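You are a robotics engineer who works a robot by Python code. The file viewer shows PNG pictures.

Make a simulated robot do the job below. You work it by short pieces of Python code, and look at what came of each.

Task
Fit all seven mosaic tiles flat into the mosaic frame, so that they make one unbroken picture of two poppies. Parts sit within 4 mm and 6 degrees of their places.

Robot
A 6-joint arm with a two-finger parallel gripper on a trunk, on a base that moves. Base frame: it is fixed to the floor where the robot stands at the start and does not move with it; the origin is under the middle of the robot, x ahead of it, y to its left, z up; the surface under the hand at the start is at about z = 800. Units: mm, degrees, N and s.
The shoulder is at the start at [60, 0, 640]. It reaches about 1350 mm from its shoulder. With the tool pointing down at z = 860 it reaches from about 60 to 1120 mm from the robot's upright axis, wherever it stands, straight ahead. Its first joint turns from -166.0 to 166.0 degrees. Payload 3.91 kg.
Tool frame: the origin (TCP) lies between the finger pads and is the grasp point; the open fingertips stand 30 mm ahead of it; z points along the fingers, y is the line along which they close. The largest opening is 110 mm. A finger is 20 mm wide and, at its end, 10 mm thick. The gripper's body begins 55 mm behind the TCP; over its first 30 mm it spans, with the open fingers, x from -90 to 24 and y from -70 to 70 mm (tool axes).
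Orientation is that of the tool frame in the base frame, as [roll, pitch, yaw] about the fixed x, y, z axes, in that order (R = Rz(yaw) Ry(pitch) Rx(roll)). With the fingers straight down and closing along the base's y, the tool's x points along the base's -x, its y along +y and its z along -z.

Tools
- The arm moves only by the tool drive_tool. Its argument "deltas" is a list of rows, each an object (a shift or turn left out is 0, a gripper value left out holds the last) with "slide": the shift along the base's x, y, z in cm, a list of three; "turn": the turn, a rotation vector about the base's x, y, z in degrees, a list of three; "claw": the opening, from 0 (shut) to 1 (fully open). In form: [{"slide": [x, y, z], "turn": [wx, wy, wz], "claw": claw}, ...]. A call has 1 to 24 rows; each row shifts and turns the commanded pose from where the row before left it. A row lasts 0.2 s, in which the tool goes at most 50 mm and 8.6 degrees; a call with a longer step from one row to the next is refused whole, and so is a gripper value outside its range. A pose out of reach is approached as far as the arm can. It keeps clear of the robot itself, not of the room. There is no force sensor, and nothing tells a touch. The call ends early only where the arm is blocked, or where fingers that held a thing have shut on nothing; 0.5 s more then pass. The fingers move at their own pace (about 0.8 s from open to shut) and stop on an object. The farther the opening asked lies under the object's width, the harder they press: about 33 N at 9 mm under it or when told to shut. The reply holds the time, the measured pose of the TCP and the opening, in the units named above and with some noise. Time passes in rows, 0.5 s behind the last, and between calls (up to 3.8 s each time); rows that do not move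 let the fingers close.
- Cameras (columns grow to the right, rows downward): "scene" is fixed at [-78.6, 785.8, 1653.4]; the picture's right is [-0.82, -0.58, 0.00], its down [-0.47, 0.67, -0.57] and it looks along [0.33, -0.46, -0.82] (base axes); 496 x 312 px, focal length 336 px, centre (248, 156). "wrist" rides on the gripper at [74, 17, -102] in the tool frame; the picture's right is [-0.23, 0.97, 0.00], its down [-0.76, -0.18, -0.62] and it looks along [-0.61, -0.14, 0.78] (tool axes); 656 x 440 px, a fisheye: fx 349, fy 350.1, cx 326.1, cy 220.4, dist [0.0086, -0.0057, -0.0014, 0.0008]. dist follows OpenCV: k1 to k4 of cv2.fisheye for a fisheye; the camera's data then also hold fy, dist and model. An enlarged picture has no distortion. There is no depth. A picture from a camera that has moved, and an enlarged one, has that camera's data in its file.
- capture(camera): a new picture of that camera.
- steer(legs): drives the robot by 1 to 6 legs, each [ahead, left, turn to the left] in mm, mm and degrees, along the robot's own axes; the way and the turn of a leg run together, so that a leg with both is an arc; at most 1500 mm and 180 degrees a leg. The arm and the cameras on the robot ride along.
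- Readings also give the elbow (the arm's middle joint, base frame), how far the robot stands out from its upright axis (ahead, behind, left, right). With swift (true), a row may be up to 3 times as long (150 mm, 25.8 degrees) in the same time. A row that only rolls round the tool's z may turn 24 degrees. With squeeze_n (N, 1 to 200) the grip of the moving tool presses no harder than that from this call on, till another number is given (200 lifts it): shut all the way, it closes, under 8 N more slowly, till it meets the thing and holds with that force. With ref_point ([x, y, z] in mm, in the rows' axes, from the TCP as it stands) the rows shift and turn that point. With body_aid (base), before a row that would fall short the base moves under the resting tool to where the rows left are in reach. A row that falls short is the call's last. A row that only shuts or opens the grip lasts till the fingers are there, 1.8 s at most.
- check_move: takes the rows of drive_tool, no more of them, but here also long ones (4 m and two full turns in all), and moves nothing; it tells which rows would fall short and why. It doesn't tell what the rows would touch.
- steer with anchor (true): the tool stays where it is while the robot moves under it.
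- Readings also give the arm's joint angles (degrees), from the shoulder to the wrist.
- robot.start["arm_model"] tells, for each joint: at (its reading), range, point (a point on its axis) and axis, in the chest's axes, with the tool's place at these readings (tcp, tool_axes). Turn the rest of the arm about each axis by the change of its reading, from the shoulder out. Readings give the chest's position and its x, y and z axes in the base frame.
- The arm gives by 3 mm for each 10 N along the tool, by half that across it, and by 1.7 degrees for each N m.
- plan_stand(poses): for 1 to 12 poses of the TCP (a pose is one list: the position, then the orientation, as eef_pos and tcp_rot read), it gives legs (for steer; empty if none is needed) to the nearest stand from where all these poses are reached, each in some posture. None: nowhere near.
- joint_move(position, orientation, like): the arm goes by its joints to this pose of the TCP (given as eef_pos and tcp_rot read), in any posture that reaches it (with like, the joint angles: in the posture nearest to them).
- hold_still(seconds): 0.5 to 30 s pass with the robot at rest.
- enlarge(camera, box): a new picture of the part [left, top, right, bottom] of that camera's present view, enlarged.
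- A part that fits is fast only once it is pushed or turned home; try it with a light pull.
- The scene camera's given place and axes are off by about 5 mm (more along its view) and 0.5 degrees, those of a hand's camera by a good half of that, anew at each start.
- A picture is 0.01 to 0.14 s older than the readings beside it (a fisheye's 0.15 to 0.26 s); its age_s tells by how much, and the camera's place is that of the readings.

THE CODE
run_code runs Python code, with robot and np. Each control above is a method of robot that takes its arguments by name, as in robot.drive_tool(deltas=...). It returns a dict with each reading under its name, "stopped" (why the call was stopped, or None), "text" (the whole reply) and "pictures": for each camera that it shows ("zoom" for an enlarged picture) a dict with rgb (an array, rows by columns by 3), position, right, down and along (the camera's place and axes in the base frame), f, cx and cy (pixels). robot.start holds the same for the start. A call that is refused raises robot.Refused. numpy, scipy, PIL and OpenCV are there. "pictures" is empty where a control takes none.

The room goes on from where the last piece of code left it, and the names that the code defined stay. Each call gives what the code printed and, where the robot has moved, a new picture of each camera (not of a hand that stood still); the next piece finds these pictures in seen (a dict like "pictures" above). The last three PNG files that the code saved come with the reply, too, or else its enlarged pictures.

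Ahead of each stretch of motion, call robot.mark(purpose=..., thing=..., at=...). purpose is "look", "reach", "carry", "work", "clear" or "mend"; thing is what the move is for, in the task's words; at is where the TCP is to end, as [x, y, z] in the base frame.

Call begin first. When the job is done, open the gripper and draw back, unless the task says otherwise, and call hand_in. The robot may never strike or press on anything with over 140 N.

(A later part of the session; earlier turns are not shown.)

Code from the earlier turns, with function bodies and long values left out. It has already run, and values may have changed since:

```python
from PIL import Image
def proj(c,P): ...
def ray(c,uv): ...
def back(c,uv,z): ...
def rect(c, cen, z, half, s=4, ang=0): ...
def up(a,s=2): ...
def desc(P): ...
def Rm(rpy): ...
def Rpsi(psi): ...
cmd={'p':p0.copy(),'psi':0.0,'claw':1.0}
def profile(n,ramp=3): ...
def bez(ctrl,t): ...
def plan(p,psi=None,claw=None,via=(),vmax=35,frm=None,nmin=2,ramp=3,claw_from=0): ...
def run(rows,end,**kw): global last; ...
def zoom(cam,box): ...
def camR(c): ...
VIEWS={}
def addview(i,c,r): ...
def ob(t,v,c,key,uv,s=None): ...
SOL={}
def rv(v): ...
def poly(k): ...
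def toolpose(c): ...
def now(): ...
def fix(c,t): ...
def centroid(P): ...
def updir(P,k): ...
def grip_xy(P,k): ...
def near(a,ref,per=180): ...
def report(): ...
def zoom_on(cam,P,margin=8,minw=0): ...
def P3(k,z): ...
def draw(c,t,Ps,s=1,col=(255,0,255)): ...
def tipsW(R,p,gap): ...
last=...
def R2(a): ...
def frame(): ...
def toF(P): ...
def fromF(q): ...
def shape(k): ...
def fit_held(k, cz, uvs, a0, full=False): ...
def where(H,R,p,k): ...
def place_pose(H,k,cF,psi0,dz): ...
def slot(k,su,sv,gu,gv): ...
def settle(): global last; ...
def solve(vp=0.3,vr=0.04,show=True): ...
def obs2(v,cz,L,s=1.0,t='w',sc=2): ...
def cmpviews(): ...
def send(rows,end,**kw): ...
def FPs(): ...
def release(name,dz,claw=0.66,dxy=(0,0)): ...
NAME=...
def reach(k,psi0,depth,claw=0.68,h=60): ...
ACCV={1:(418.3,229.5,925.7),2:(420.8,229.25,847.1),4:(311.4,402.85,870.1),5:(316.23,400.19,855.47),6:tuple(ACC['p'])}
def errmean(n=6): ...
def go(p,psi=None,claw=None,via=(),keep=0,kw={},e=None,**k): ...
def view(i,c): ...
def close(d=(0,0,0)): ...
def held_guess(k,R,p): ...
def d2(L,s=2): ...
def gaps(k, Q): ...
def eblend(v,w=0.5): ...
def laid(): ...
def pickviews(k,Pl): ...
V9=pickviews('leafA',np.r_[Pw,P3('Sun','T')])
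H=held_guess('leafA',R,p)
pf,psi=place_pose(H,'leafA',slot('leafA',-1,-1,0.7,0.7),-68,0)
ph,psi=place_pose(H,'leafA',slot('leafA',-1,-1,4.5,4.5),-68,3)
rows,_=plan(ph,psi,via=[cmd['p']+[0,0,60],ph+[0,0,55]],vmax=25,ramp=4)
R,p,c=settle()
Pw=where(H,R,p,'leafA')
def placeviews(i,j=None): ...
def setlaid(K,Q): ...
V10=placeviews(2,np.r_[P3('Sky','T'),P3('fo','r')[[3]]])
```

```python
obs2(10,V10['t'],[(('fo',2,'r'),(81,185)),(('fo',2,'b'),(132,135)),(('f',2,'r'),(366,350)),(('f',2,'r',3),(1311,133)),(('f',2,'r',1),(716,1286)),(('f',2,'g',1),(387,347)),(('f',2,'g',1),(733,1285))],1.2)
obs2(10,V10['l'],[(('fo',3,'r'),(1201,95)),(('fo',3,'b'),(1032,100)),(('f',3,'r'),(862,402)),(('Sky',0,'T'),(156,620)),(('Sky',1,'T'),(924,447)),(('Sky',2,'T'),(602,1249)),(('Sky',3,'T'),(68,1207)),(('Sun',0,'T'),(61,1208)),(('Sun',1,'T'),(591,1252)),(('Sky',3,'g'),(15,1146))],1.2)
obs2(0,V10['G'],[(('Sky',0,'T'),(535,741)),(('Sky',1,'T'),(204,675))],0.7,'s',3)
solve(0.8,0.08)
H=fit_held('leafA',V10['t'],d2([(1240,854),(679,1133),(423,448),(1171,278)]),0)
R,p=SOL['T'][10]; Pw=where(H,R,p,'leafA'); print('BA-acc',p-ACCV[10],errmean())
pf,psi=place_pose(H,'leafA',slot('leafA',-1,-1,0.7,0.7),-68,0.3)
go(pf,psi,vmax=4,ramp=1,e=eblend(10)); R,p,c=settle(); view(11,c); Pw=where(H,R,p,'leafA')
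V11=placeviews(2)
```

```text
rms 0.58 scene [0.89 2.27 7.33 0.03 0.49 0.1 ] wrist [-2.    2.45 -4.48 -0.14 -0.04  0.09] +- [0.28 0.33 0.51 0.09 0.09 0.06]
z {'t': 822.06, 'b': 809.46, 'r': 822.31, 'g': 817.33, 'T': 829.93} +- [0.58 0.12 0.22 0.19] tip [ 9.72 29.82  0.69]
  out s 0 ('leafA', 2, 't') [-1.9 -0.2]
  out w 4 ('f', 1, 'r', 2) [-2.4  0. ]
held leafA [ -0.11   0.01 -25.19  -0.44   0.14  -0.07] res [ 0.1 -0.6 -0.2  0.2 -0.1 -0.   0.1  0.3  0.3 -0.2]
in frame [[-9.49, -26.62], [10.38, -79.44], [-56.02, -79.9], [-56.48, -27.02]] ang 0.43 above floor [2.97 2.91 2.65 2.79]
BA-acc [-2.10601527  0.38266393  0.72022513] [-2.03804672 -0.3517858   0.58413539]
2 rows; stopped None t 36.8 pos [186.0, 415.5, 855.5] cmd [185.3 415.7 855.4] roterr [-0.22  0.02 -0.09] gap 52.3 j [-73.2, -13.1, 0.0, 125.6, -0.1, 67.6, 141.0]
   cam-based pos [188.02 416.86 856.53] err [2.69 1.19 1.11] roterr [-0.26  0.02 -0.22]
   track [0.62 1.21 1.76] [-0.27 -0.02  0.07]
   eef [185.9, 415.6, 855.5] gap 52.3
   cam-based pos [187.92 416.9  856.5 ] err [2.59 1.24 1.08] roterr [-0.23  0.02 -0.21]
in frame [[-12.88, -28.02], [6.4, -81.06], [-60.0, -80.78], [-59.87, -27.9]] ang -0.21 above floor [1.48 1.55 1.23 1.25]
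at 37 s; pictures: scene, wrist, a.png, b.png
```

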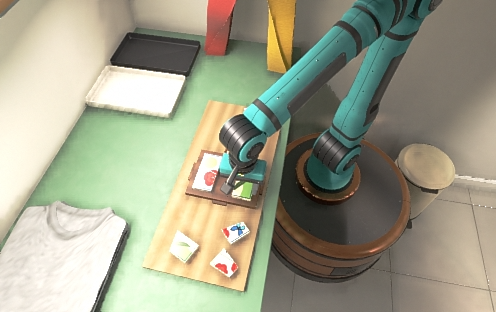

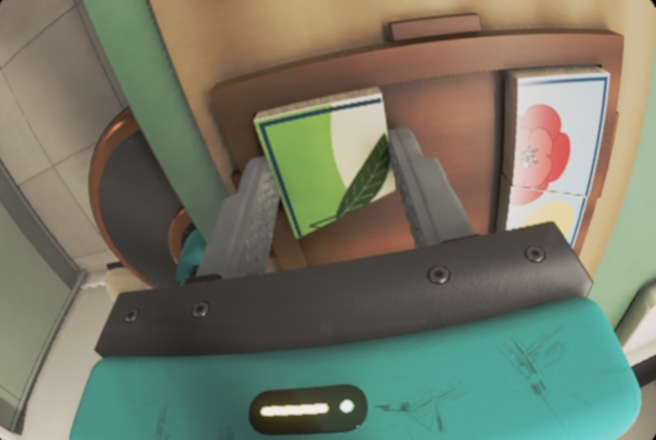

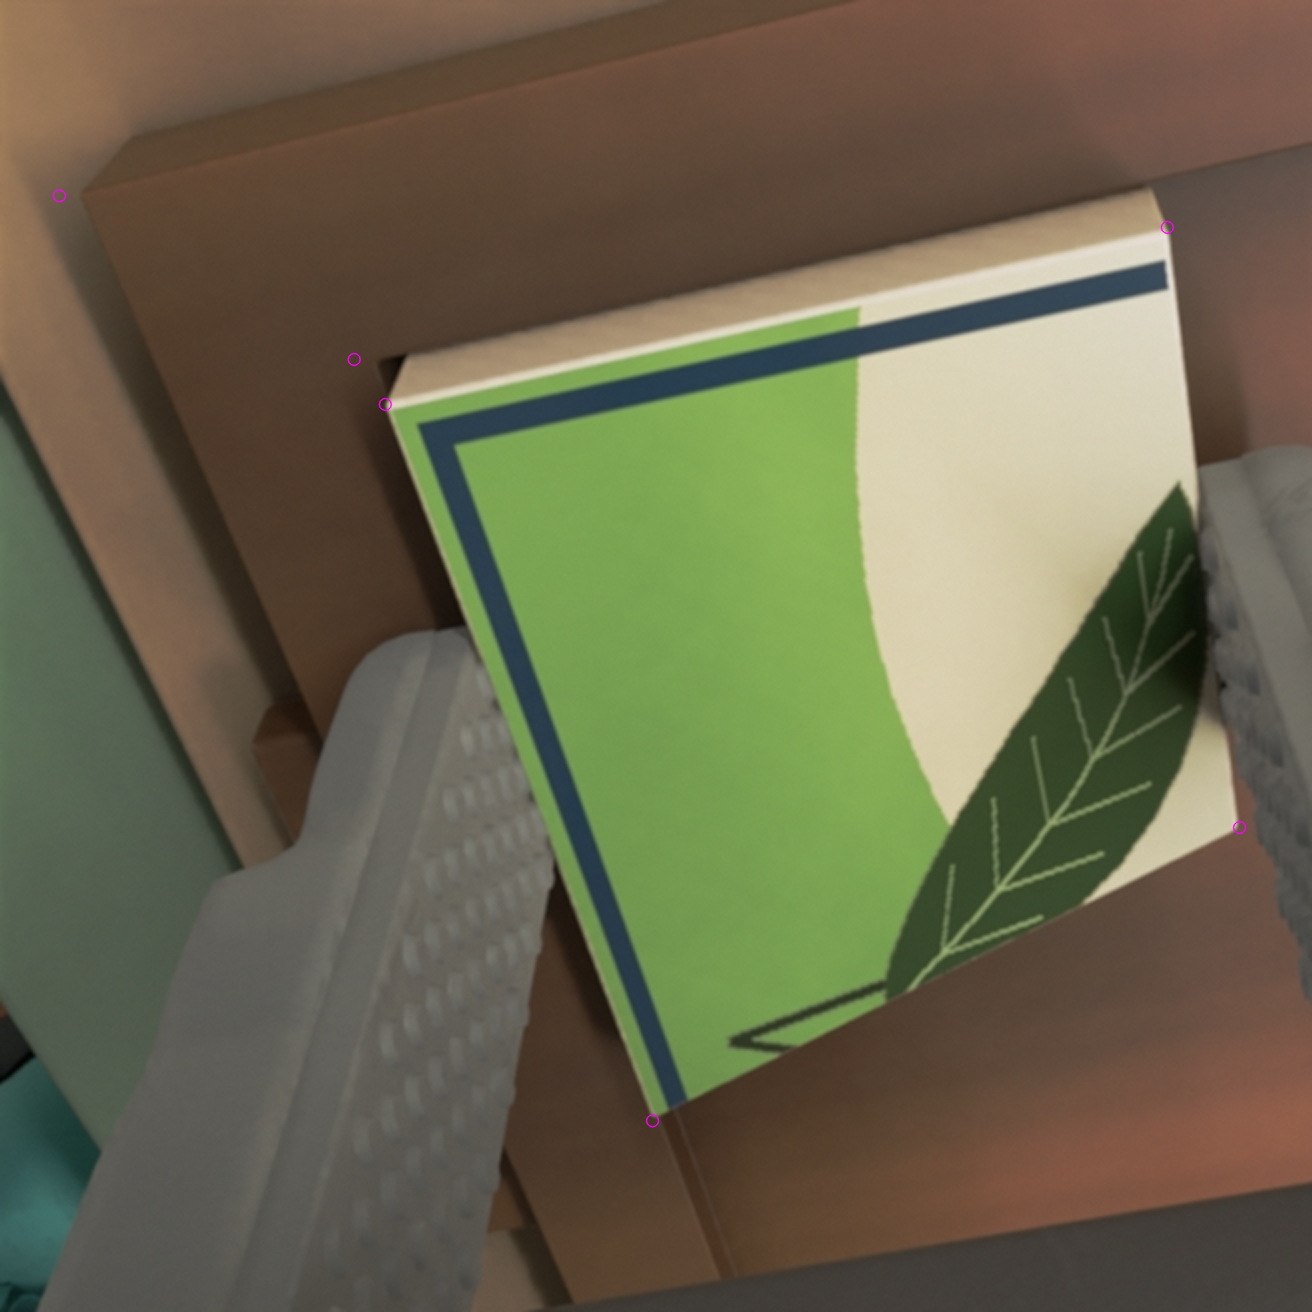

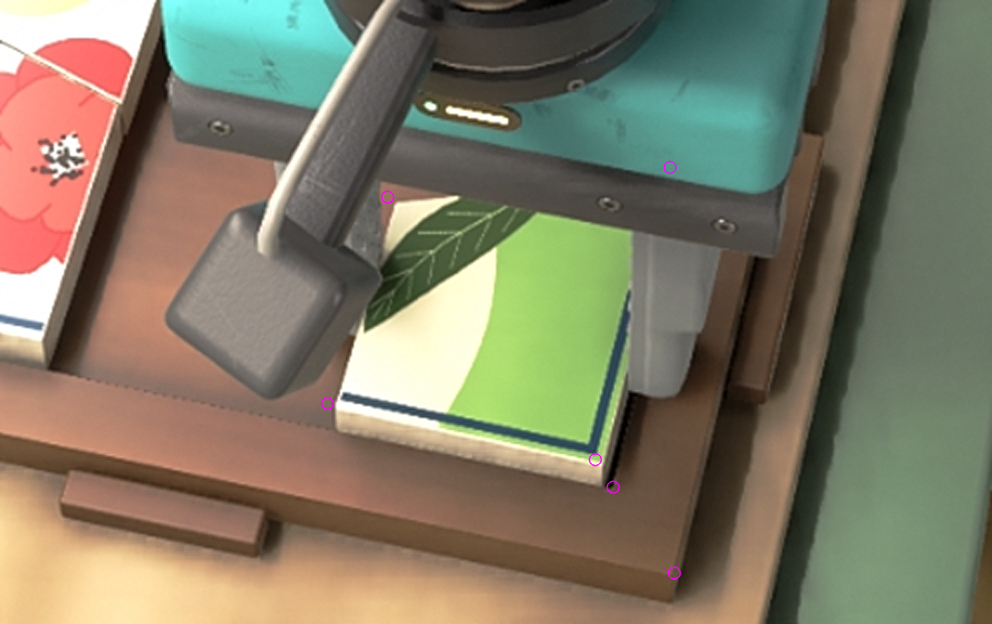

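```python
obs2(11,V11['t'],[(('fo',2,'r'),(81,191)),(('fo',2,'b'),(133,138)),(('f',2,'r'),(377,358)),(('f',2,'r',3),(1311,143)),(('f',2,'r',1),(719,1279)),(('f',2,'g',1),(737,1276)),(('fo',2,'r',1),(571,1301))],1.2)
solve(0.8,0.08)
H=fit_held('leafA',V11['t'],d2([(1240,828),(653,1120),(386,404),(1168,227)]),0)
R,p=SOL['T'][11]; Pw=where(H,R,p,'leafA'); print('BA-acc',p-ACCV[11],errmean(),gaps('leafA',toF(Pw)),proj(fix(V11['G'],'s'),Pw)*2)
print(toF(poly('Sky')).round(2),toF(poly('Sun')).round(2),frame()[3])
```

```text
rms 0.58 scene [0.14 2.43 7.91 0.04 0.52 0.11] wrist [-2.01  2.47 -4.41 -0.12 -0.04  0.09] +- [0.28 0.33 0.5  0.09 0.09 0.06]
z {'t': 822.13, 'b': 809.54, 'r': 822.38, 'g': 817.4, 'T': 829.99} +- [0.57 0.12 0.21 0.19] tip [ 9.71 29.81  0.67]
  out s 0 ('leafA', 2, 't') [-1.9 -0.2]
  out w 4 ('f', 1, 'r', 2) [-2.6  0. ]
held leafA [ -0.14   0.06 -25.17  -0.46   0.12  -0.02] res [-0.  -0.3 -0.1  0.2 -0.   0.   0.1  0.1  0.3 -0.1]
in frame [[-13.18, -29.32], [6.17, -82.29], [-60.19, -82.12], [-60.14, -29.27]] ang -0.12 above floor [1.31 1.39 1.15 1.15]
BA-acc [-0.61637238  1.00464159  1.63431544] [-1.61000007 -0.14265139  0.67301593] {'L': 0.33, 'B': 2.05} [[393.72779872 200.12928626]
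 [676.17763552 170.09379905]
 [602.25868059 462.37768422]
 [334.14805994 406.47966594]]
[[-58.34  29.57]
 [-58.61  83.39]
 [ 13.85  84.18]
 [ -3.15  29.96]] [[-2.66 29.49]
 [14.2  83.24]
 [59.52 83.29]
 [59.51 29.28]] [60.51667028 84.34692175]
at 37 s; pictures: none, as the robot has not moved
```

```python
release(NAME['leafA'],0.8,dxy=frame()[2]@[0,-1.0]); PA=Pw.copy()
R,p,c=reach('leafB',0,4.8); view(12,c)
V12=pickviews('leafB',PA)
```

```text
2 rows; stopped None t 37.9 pos [185.2, 415.6, 854.3] cmd [185.3 415.7 855.4] roterr [-0.13  0.05 -0.09] gap 72.3 j [-73.3, -13.1, 0.0, 125.7, 0.0, 67.6, 141.0]
   cam-based pos [185.14 416.81 856.37] err [-0.19  1.15  0.95] roterr [-0.23  0.11 -0.23]
   track [-1.33  1.53  2.4 ] [-0.24  0.08  0.06]
11 rows; stopped None t 40.7 pos [220.9, 638.7, 847.5] cmd [218.7 636.4 847.3] roterr [-0.1  -0.    0.09] gap 75.3 j [-76.0, 8.3, 0.0, 104.0, 0.1, 67.6, 75.6]
   cam-based pos [219.28 638.26 847.66] err [0.63 1.87 0.32] roterr [-0.11  0.06 -0.  ]
   track [-0.98  1.73  1.  ] [-0.17  0.06  0.29]
   eef [220.9, 639.0, 847.1] gap 75.3
   cam-based pos [219.28 638.61 847.27] err [ 0.63  2.22 -0.07] roterr [-0.1   0.05 -0.05]
at 41 s; pictures: scene, wrist, a.png, b.png
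```

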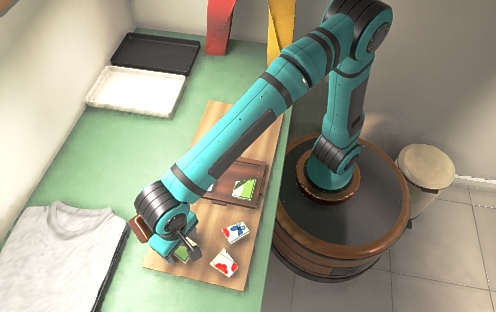

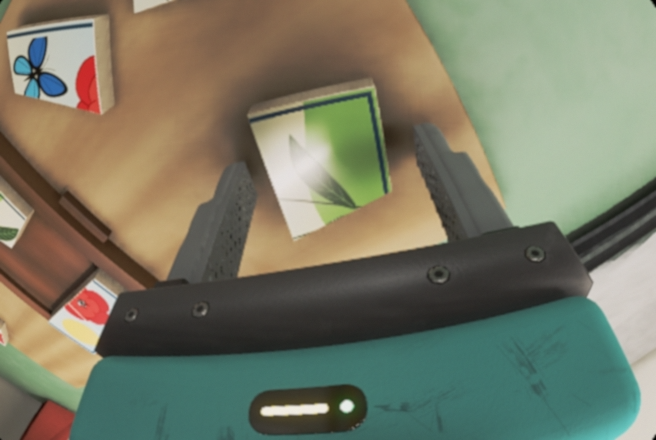

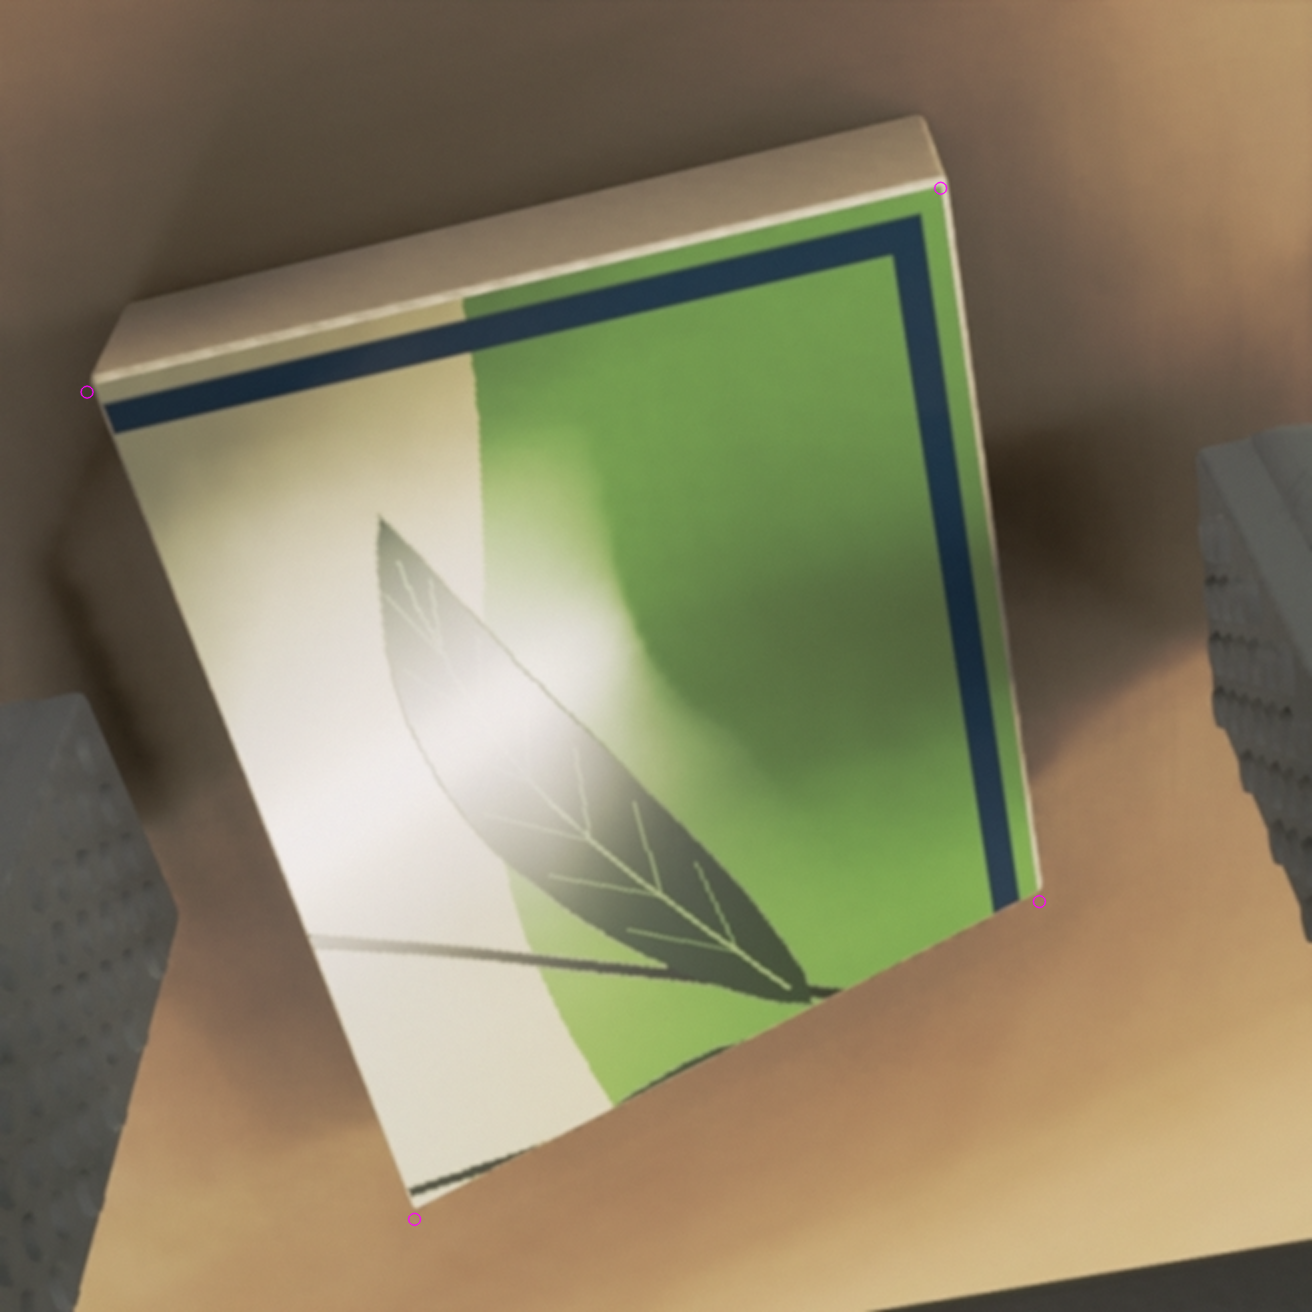

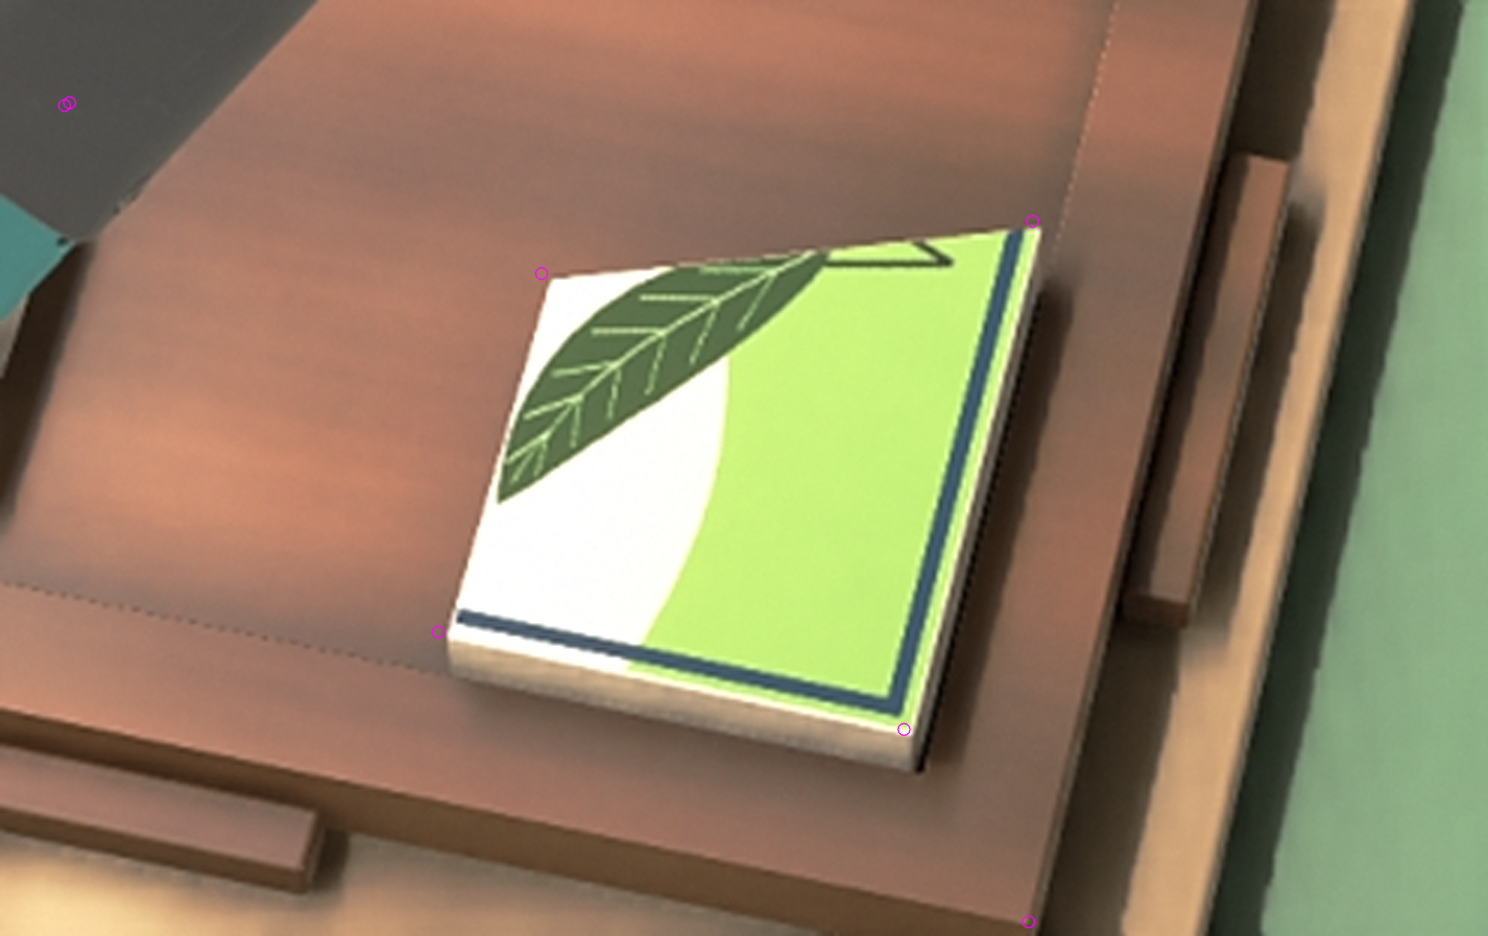

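```python
setlaid('LeafA',PA)
obs2(0,V12['G'],[(('LeafA',0,'T'),(549,279)),(('LeafA',1,'T'),(1042,227)),(('LeafA',2,'T'),(912,735)),(('LeafA',3,'T'),(445,638)),(('f',2,'r'),(924,773)),(('fo',2,'r'),(1030,923))],0.6,'s',3)
obs2(12,V12['t'],[(('leafB',0,'t'),(414,1210)),(('leafB',1,'t'),(91,376)),(('leafB',2,'t'),(946,174)),(('leafB',3,'t'),(1043,889)),(('leafB',1,'b'),(129,303)),(('leafB',2,'b'),(922,114))])
solve(0.8,0.08)
R,p=SOL['T'][12]; dep=(SOL['z']['t']-tipsW(R,p,75)[:,2]).mean(); off=grip_xy(poly('leafB'),'leafB')-p[:2]; print('depth',dep,off,p-ACCV[12]); print(toF(poly('LeafA')).round(2))
assert 3.5<dep<6.3
d=np.array([0,off[1],0])
H=held_guess('leafB',R,p+d)
close(d)
assert 50.5<last['finger_gap']<56
pf,psi=place_pose(H,'leafB',slot('leafB',1,-1,1.2,0.8),112,0)
ph,psi=place_pose(H,'leafB',slot('leafB',1,-1,1.6,3),112,22)
robot.mark(purpose='carry',thing=NAME['leafB'],at=pf.tolist())
go(ph,psi,via=[cmd['p']+[0,0,85],ph+[0,0,45]],e=eblend(12)); R,p,c=settle(); view(13,c); Pw=where(H,R,p,'leafB')
V13=placeviews(1,np.r_[P3('Sun','T'),P3('fo','r')[[0]]])
```

```text
rms 0.57 scene [0.17 2.32 7.34 0.03 0.53 0.1 ] wrist [-2.03  2.52 -4.44 -0.11 -0.03  0.08] +- [0.27 0.32 0.49 0.09 0.09 0.06]
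z {'t': 822.01, 'b': 809.4, 'r': 822.24, 'g': 817.25, 'T': 829.86} +- [0.56 0.11 0.21 0.19] tip [ 9.72 29.82  0.68]
  out s 0 ('leafA', 2, 't') [-1.8 -0.2]
  out w 4 ('f', 1, 'r', 2) [-2.5  0. ]
depth 4.21729347704769 [-1.27214212 -1.8509793 ] [-0.45875594  1.86188354  0.95049583]
[[-12.94 -30.1 ]
 [  6.51 -83.4 ]
 [-60.11 -83.03]
 [-60.11 -30.  ]]
2 rows; stopped None t 42.7 pos [219.5, 635.5, 846.5] cmd [218.7 634.5 847.3] roterr [-0.1  -0.1   0.09] gap 52.0 j [-76.1, 8.1, 0.0, 104.3, 0.0, 67.5, 75.7]
   cam-based pos [218.13 637.81 848.07] err [-0.52  3.27  0.73] roterr [-0.06  0.04  0.05]
   track [-2.13  3.13  1.41] [-0.13  0.04  0.34]
16 rows; stopped None t 46.4 pos [210.8, 360.0, 877.1] cmd [209.2 362.6 877.5] roterr [-0.02  0.32  0.02] gap 52.0 j [-67.4, -18.3, 0.0, 127.3, 0.3, 71.1, -44.6]
   cam-based pos [209.92 360.71 878.39] err [ 0.73 -1.92  0.93] roterr [-0.08  0.41 -0.12]
   track [-0.32 -0.81  1.73] [-0.23  0.42  0.18]
   eef [210.4, 359.8, 877.6] gap 52.0
   cam-based pos [209.57 360.46 878.82] err [ 0.37 -2.16  1.37] roterr [-0.05  0.4  -0.14]
in frame [[-9.49, -29.22], [61.11, -29.37], [61.0, -82.14], [9.9, -82.0]] ang -0.14 above floor [23.25 23.05 23.51 23.65]
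at 47 s; pictures: scene, wrist, a.png, b.png, c.png
```

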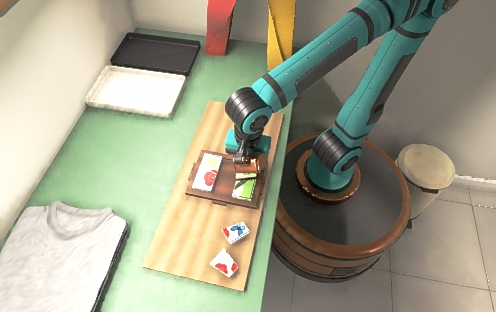

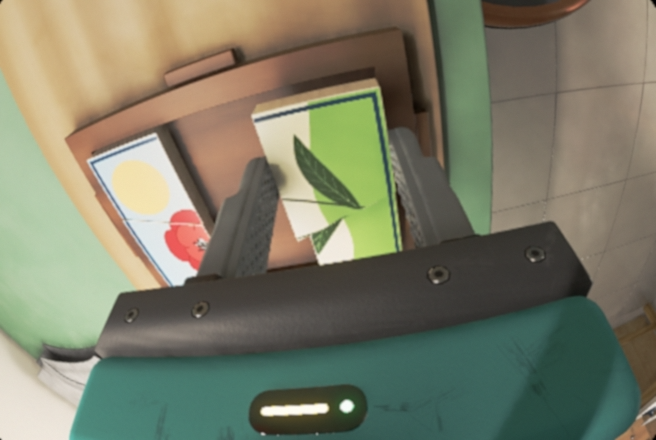

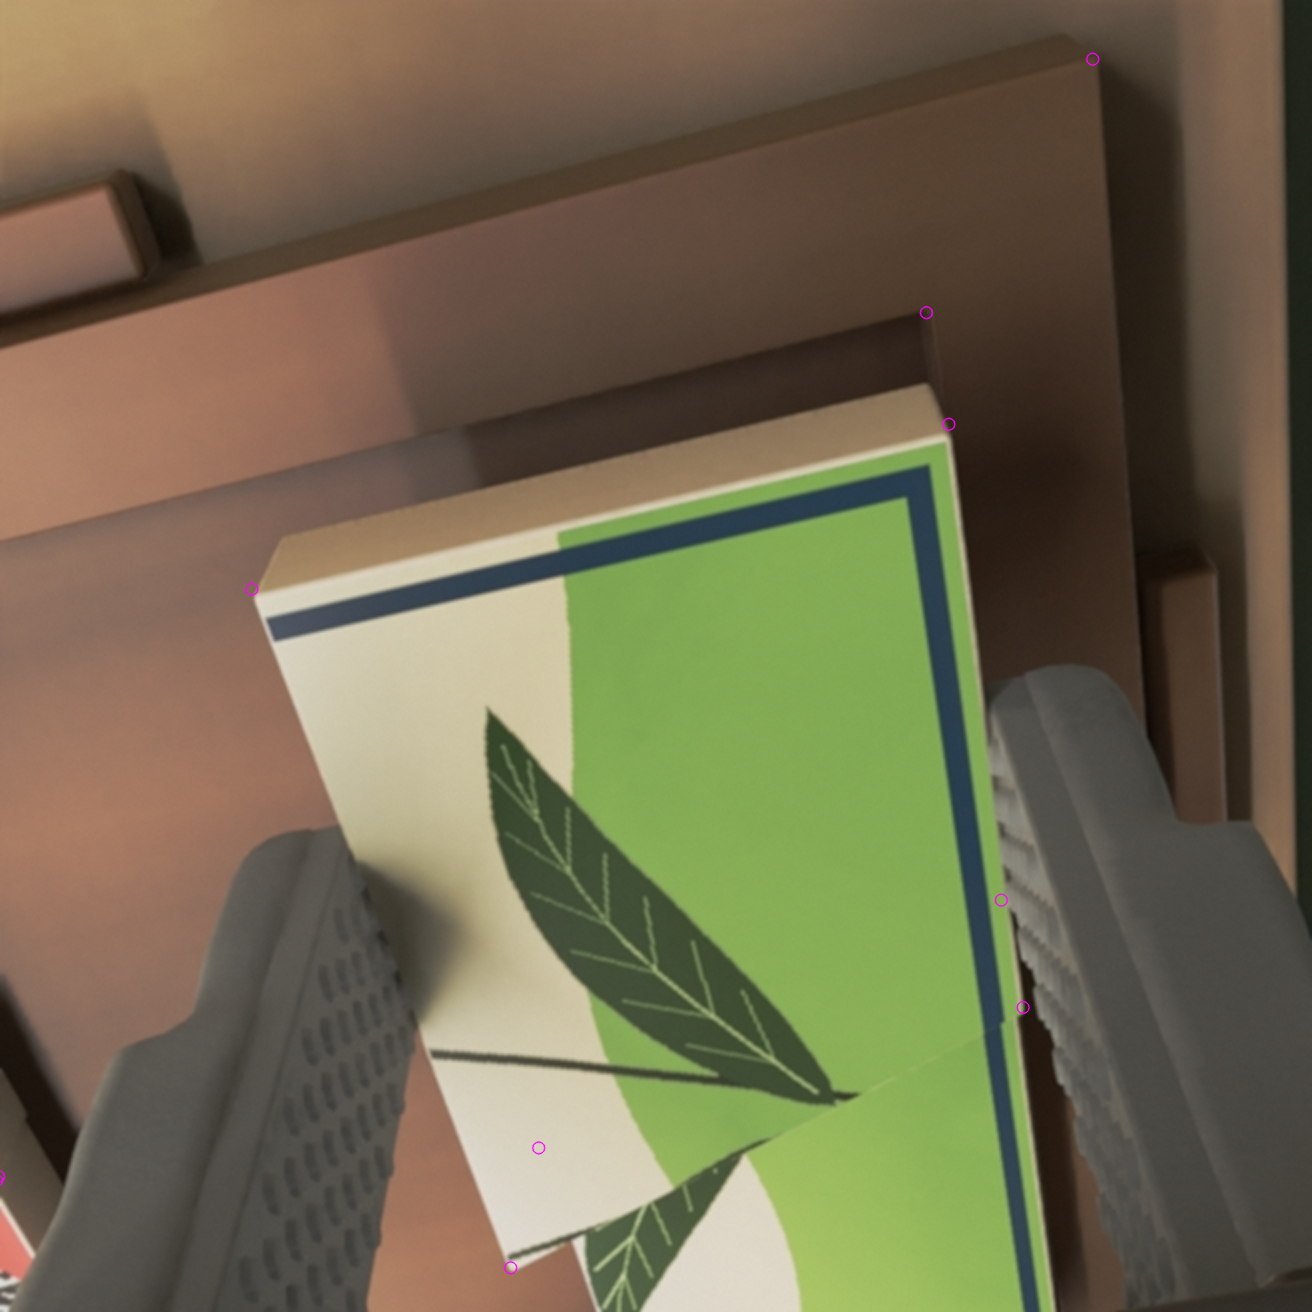

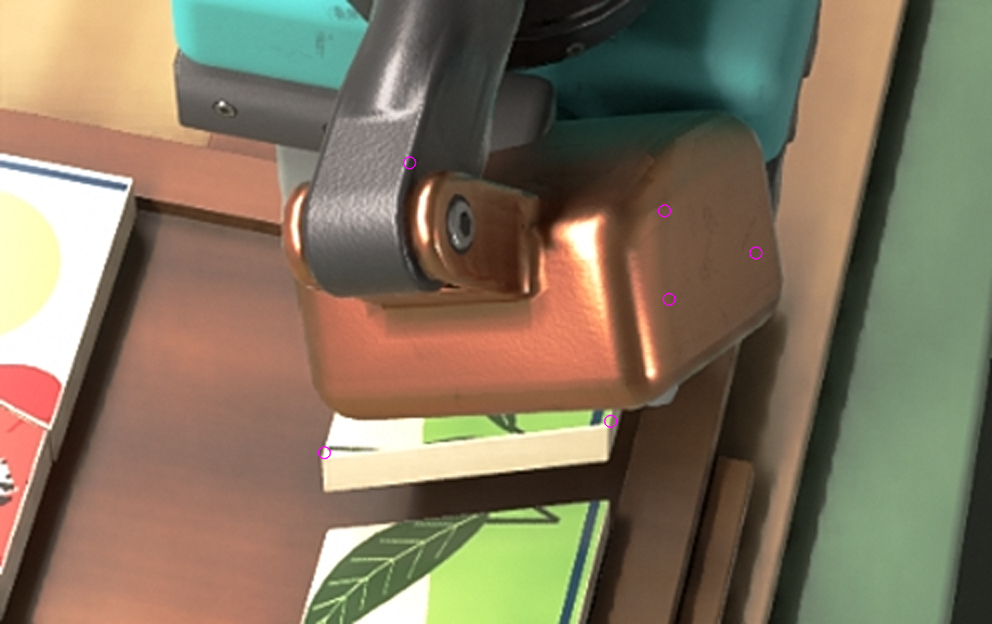

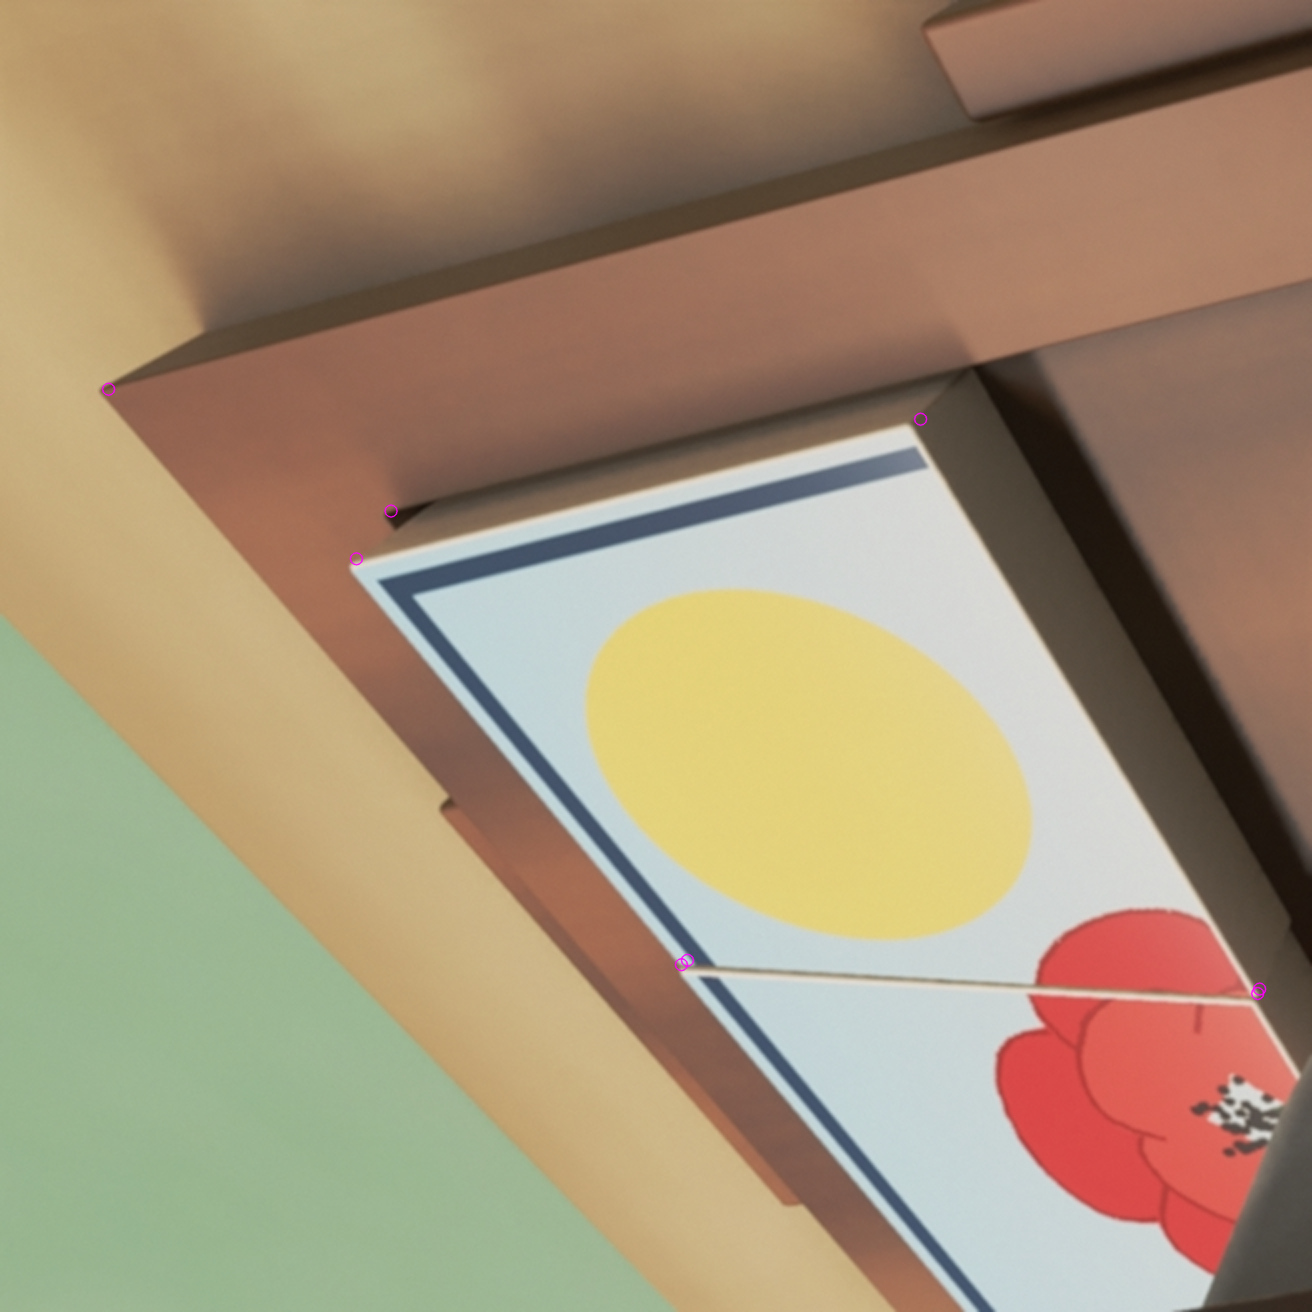

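```python
obs2(13,V13['t'],[(('fo',1,'r'),(1099,58)),(('fo',1,'b'),(1065,33)),(('f',1,'r'),(930,311)),(('f',1,'r',0),(0,541)),(('fo',1,'r',0),(0,349)),(('LeafA',0,'T',3),(572,1246)),(('LeafA',0,'T',3),(597,1311)),(('LeafA',1,'T',2),(1056,1311))],1.1)
obs2(13,V13['l'],[(('fo',0,'r'),(98,391)),(('fo',0,'b'),(205,331)),(('f',0,'r'),(384,512)),(('Sun',2,'T'),(347,564)),(('Sun',3,'T'),(910,422)),(('Sun',1,'T'),(679,965)),(('Sun',0,'T'),(1255,994)),(('Sky',2,'T'),(676,968)),(('Sky',3,'T'),(1254,998)),(('f',0,'r',1),(1311,277))],1.2)
solve(0.8,0.08)
H=fit_held('leafB',V13['t'],d2([(512,1273),(253,595),(949,433),(1023,1012)]),180)
R,p=SOL['T'][13]; Pw=where(H,R,p,'leafB')
for v in ACCV:
    if v in SOL['T']: print(v,SOL['T'][v][1].round(),(SOL['T'][v][1]-ACCV[v]).round(2),VIEWS[v][1]['chest position'],VIEWS[v][1]['chest axes'][2])
for g in [(1.7,3),(1.2,0.9)]: print(gaps('leafB',shape('leafB')+slot('leafB',1,-1,*g)))
```

```text
rms 0.57 scene [0.4  1.79 7.14 0.   0.51 0.1 ] wrist [-2.01  2.44 -4.38 -0.13 -0.03  0.07] +- [0.25 0.31 0.48 0.08 0.08 0.06]
z {'t': 821.99, 'b': 809.35, 'r': 822.27, 'g': 817.37, 'T': 830.01} +- [0.54 0.11 0.2  0.16] tip [ 9.71 29.82  0.66]
  out s 0 ('leafA', 2, 't') [-1.8 -0.2]
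  out w 4 ('f', 1, 'r', 2) [-2.5  0. ]
held leafB [ -0.68  -0.07 -25.64 179.94   0.02  -0.08] res [-0.4 -0.4  0.2  0.6  0.1 -0.5 -0.   0.3  0.1 -0.2]
in frame [[-10.38, -28.99], [60.23, -29.17], [60.1, -81.96], [8.99, -81.79]] ang -0.16 above floor [22.16 21.92 22.3  22.47]
1 [417. 229. 924.] [-1.02 -0.54 -1.29] [61.2, 0.9, 640.2] [0.0015, 0.0003, 1.0]
2 [419. 229. 848.] [-1.48 -0.11  1.  ] [61.4, 1.0, 640.2] [0.0016, 0.0004, 1.0]
4 [309. 403. 870.] [-1.91  0.01  0.36] [61.3, 1.4, 640.2] [0.0016, 0.0011, 1.0]
5 [314. 400. 857.] [-2.2  -0.22  1.12] [61.3, 1.4, 640.2] [0.0016, 0.0011, 1.0]
6 [317. 269. 848.] [-1.02 -0.88  0.94] [61.1, 0.9, 640.2] [0.0012, 0.0003, 1.0]
7 [290. 455. 876.] [-2.55  0.28  0.03] [60.0, 0.5, 639.8] [0.0016, 0.0013, 1.0]
8 [293. 454. 856.] [-1.9  -0.65  0.56] [60.1, 0.5, 639.8] [0.0017, 0.0014, 1.0]
9 [227. 548. 847.] [-2.01 -0.89  0.38] [60.0, 0.9, 639.8] [0.0015, 0.002, 1.0]
10 [190. 414. 858.] [-2.03  0.46  0.84] [59.8, 0.1, 639.8] [0.0012, 0.0009, 1.0]
11 [187. 417. 856.] [-0.82  1.01  1.7 ] [59.8, 0.2, 639.8] [0.0012, 0.0009, 1.0]
12 [220. 638. 848.] [-0.49  1.84  1.01] [60.6, 0.8, 639.5] [0.0016, 0.0027, 1.0]
13 [210. 361. 878.] [-0.68 -0.76  1.2 ] [61.4, 1.2, 639.5] [0.0011, 0.0005, 1.0]
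{'R': 1.69, 'B': 2.99, 'leafA': 1.69}
{'R': 1.19, 'B': 0.89, 'leafA': 1.44}
at 47 s; pictures: none, as the robot has not moved
```

```python
pf,psi=place_pose(H,'leafB',slot('leafB',1,-1,1.2,1.0),112,0.4)
pv,_=place_pose(H,'leafB',slot('leafB',1,-1,2.1,4.8),112,1.0)
go(pf,psi,via=[pv+[0,0,14],pv,pv],vmax=5,ramp=2,e=eblend(13,0.6)); R,p,c=settle(); view(14,c); Pw=where(H,R,p,'leafB')
V14=placeviews(1)
```

```text
7 rows; stopped None t 48.7 pos [208.7, 360.0, 855.9] cmd [207.6 360.9 856. ] roterr [ 0.19  0.07 -0.11] gap 52.0 j [-67.7, -17.9, 0.0, 129.3, 0.0, 68.3, -44.2]
   cam-based pos [208.1  360.2  856.49] err [ 0.48 -0.7   0.44] roterr [ 0.13  0.08 -0.21]
   track [-0.46 -1.08  1.54] [-0.07  0.15  0.07]
   eef [208.5, 360.0, 855.7] gap 52.0
   cam-based pos [207.89 360.17 856.27] err [ 0.27 -0.72  0.23] roterr [ 0.12  0.09 -0.21]
in frame [[-10.46, -30.57], [60.15, -30.8], [59.98, -83.59], [8.86, -83.38]] ang -0.21 above floor [0.76 0.48 0.53 0.73]
at 49 s; pictures: scene, wrist, a.png, b.png
```

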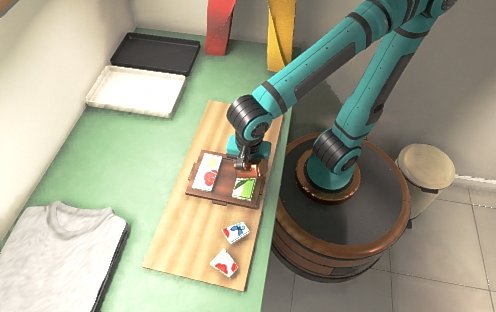

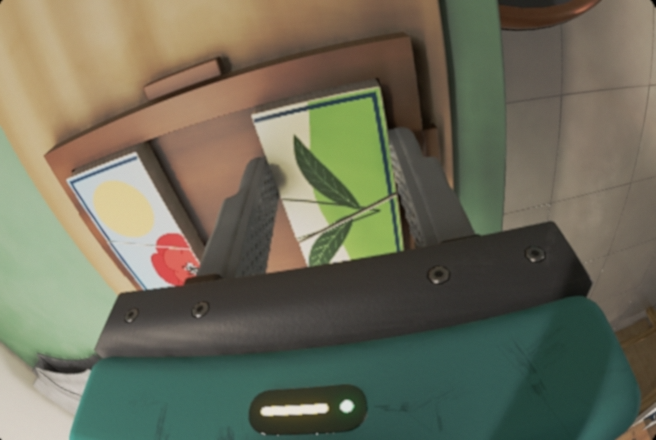

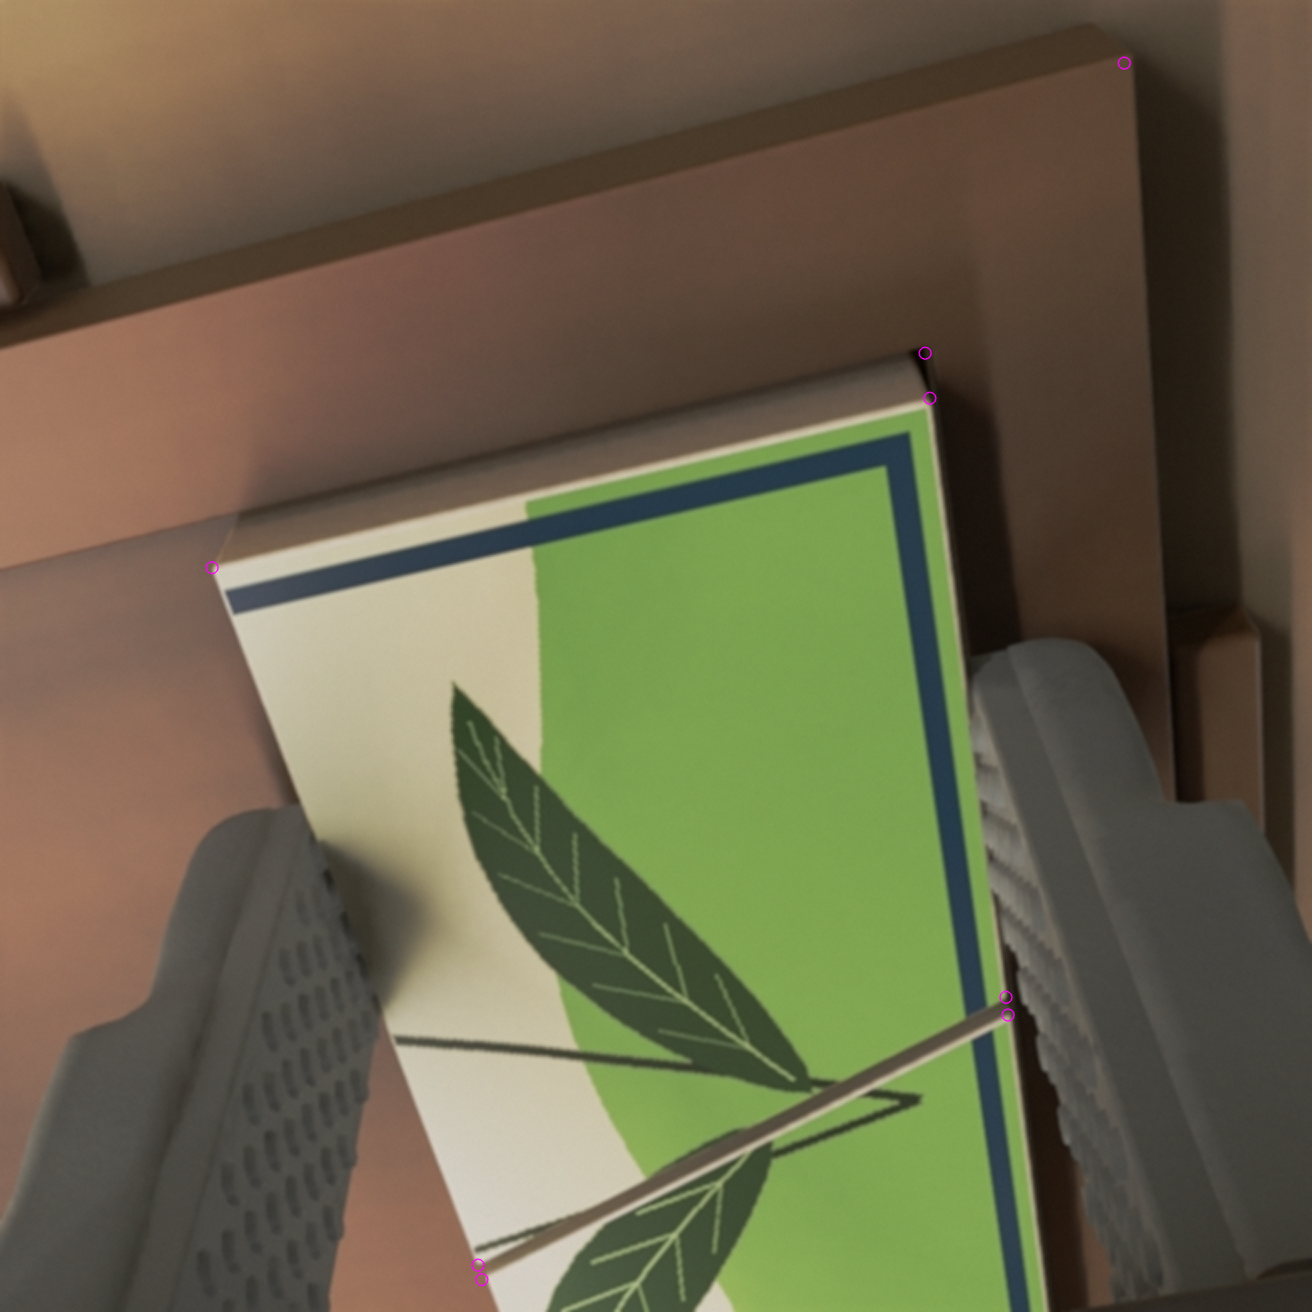

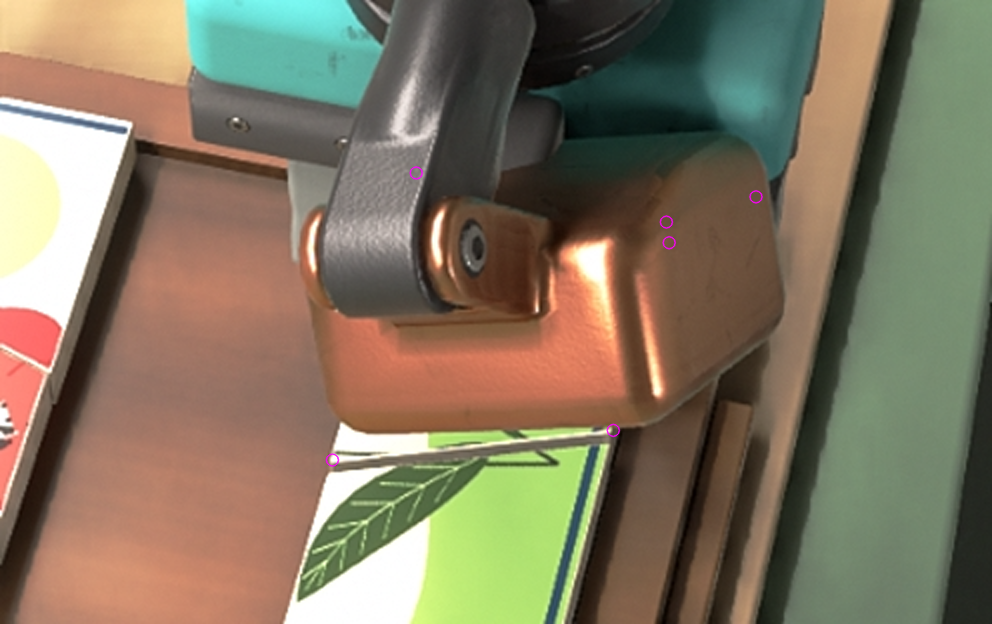

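```python
obs2(14,V14['t'],[(('fo',1,'r'),(1133,53)),(('fo',1,'b'),(1091,23)),(('f',1,'r'),(929,347)),(('f',1,'r',0),(0,568)),(('fo',1,'r',0),(0,348)),(('LeafA',0,'T'),(483,1276)),(('LeafA',1,'T'),(1011,1012))],1.1)
solve(0.8,0.08)
R,p=SOL['T'][14]; Pw=where(H,R,p,'leafB'); Q=toF(Pw); gb=Q[2:,1].mean()+frame()[3][1]; print(p-ACCV[14],gaps('leafB',Q),gb)
release(NAME['leafB'],float(np.clip((Pw[:,2]-SOL['z']['T']).mean()-.2,0,1)),dxy=frame()[2]@[0,-np.clip(gb-0.2,0,1.2)]); PB=Pw.copy()
R,p,c=reach('small',30,3.9,claw=0.72); view(15,c)
V15=pickviews('small',np.r_[PB,P3('Sun','T')[[0,3]]])
```

```text
rms 0.57 scene [0.53 1.76 7.11 0.   0.51 0.1 ] wrist [-2.03  2.42 -4.32 -0.13 -0.03  0.07] +- [0.25 0.31 0.47 0.08 0.08 0.06]
z {'t': 821.94, 'b': 809.29, 'r': 822.22, 'g': 817.34, 'T': 829.98} +- [0.53 0.11 0.19 0.15] tip [ 9.71 29.82  0.65]
  out s 0 ('leafA', 2, 't') [-1.8 -0.2]
  out w 4 ('f', 1, 'r', 2) [-2.6  0. ]
in frame [[-11.01, -30.29], [59.59, -30.46], [59.47, -83.25], [8.35, -83.09]] ang -0.16 above floor [0.58 0.3  0.34 0.54]
[-0.58471284 -0.55248619  1.11358205] {'R': 0.98, 'B': 1.19, 'leafA': 1.83} 1.270504921758402
2 rows; stopped None t 49.9 pos [207.7, 359.5, 855.8] cmd [207.6 360.9 856. ] roterr [ 0.19  0.07 -0.11] gap 72.5 j [-67.8, -18.0, 0.0, 129.4, 0.1, 68.4, -44.1]
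   cam-based pos [207.73 360.01 855.09] err [ 0.11 -0.88 -0.96] roterr [ 0.2   0.15 -0.18]
   track [ 0.17 -0.87  0.39] [-0.    0.22  0.09]
13 rows; stopped None t 53.0 pos [327.8, 174.2, 847.5] cmd [328.2 177.5 848. ] roterr [-0.12  0.4   0.08] gap 79.4 j [-33.2, -25.1, 0.0, 135.1, -0.1, 70.4, 2.9]
   cam-based pos [327.52 174.65 846.8 ] err [-0.71 -2.81 -1.24] roterr [-0.17  0.27  0.1 ]
   track [-1.83 -2.66 -0.17] [-0.33  0.37  0.31]
   eef [327.7, 174.1, 847.4] gap 79.4
   cam-based pos [327.36 174.65 846.73] err [-0.87 -2.81 -1.31] roterr [-0.2   0.24  0.14]
at 53 s; pictures: scene, wrist, a.png, b.png
```

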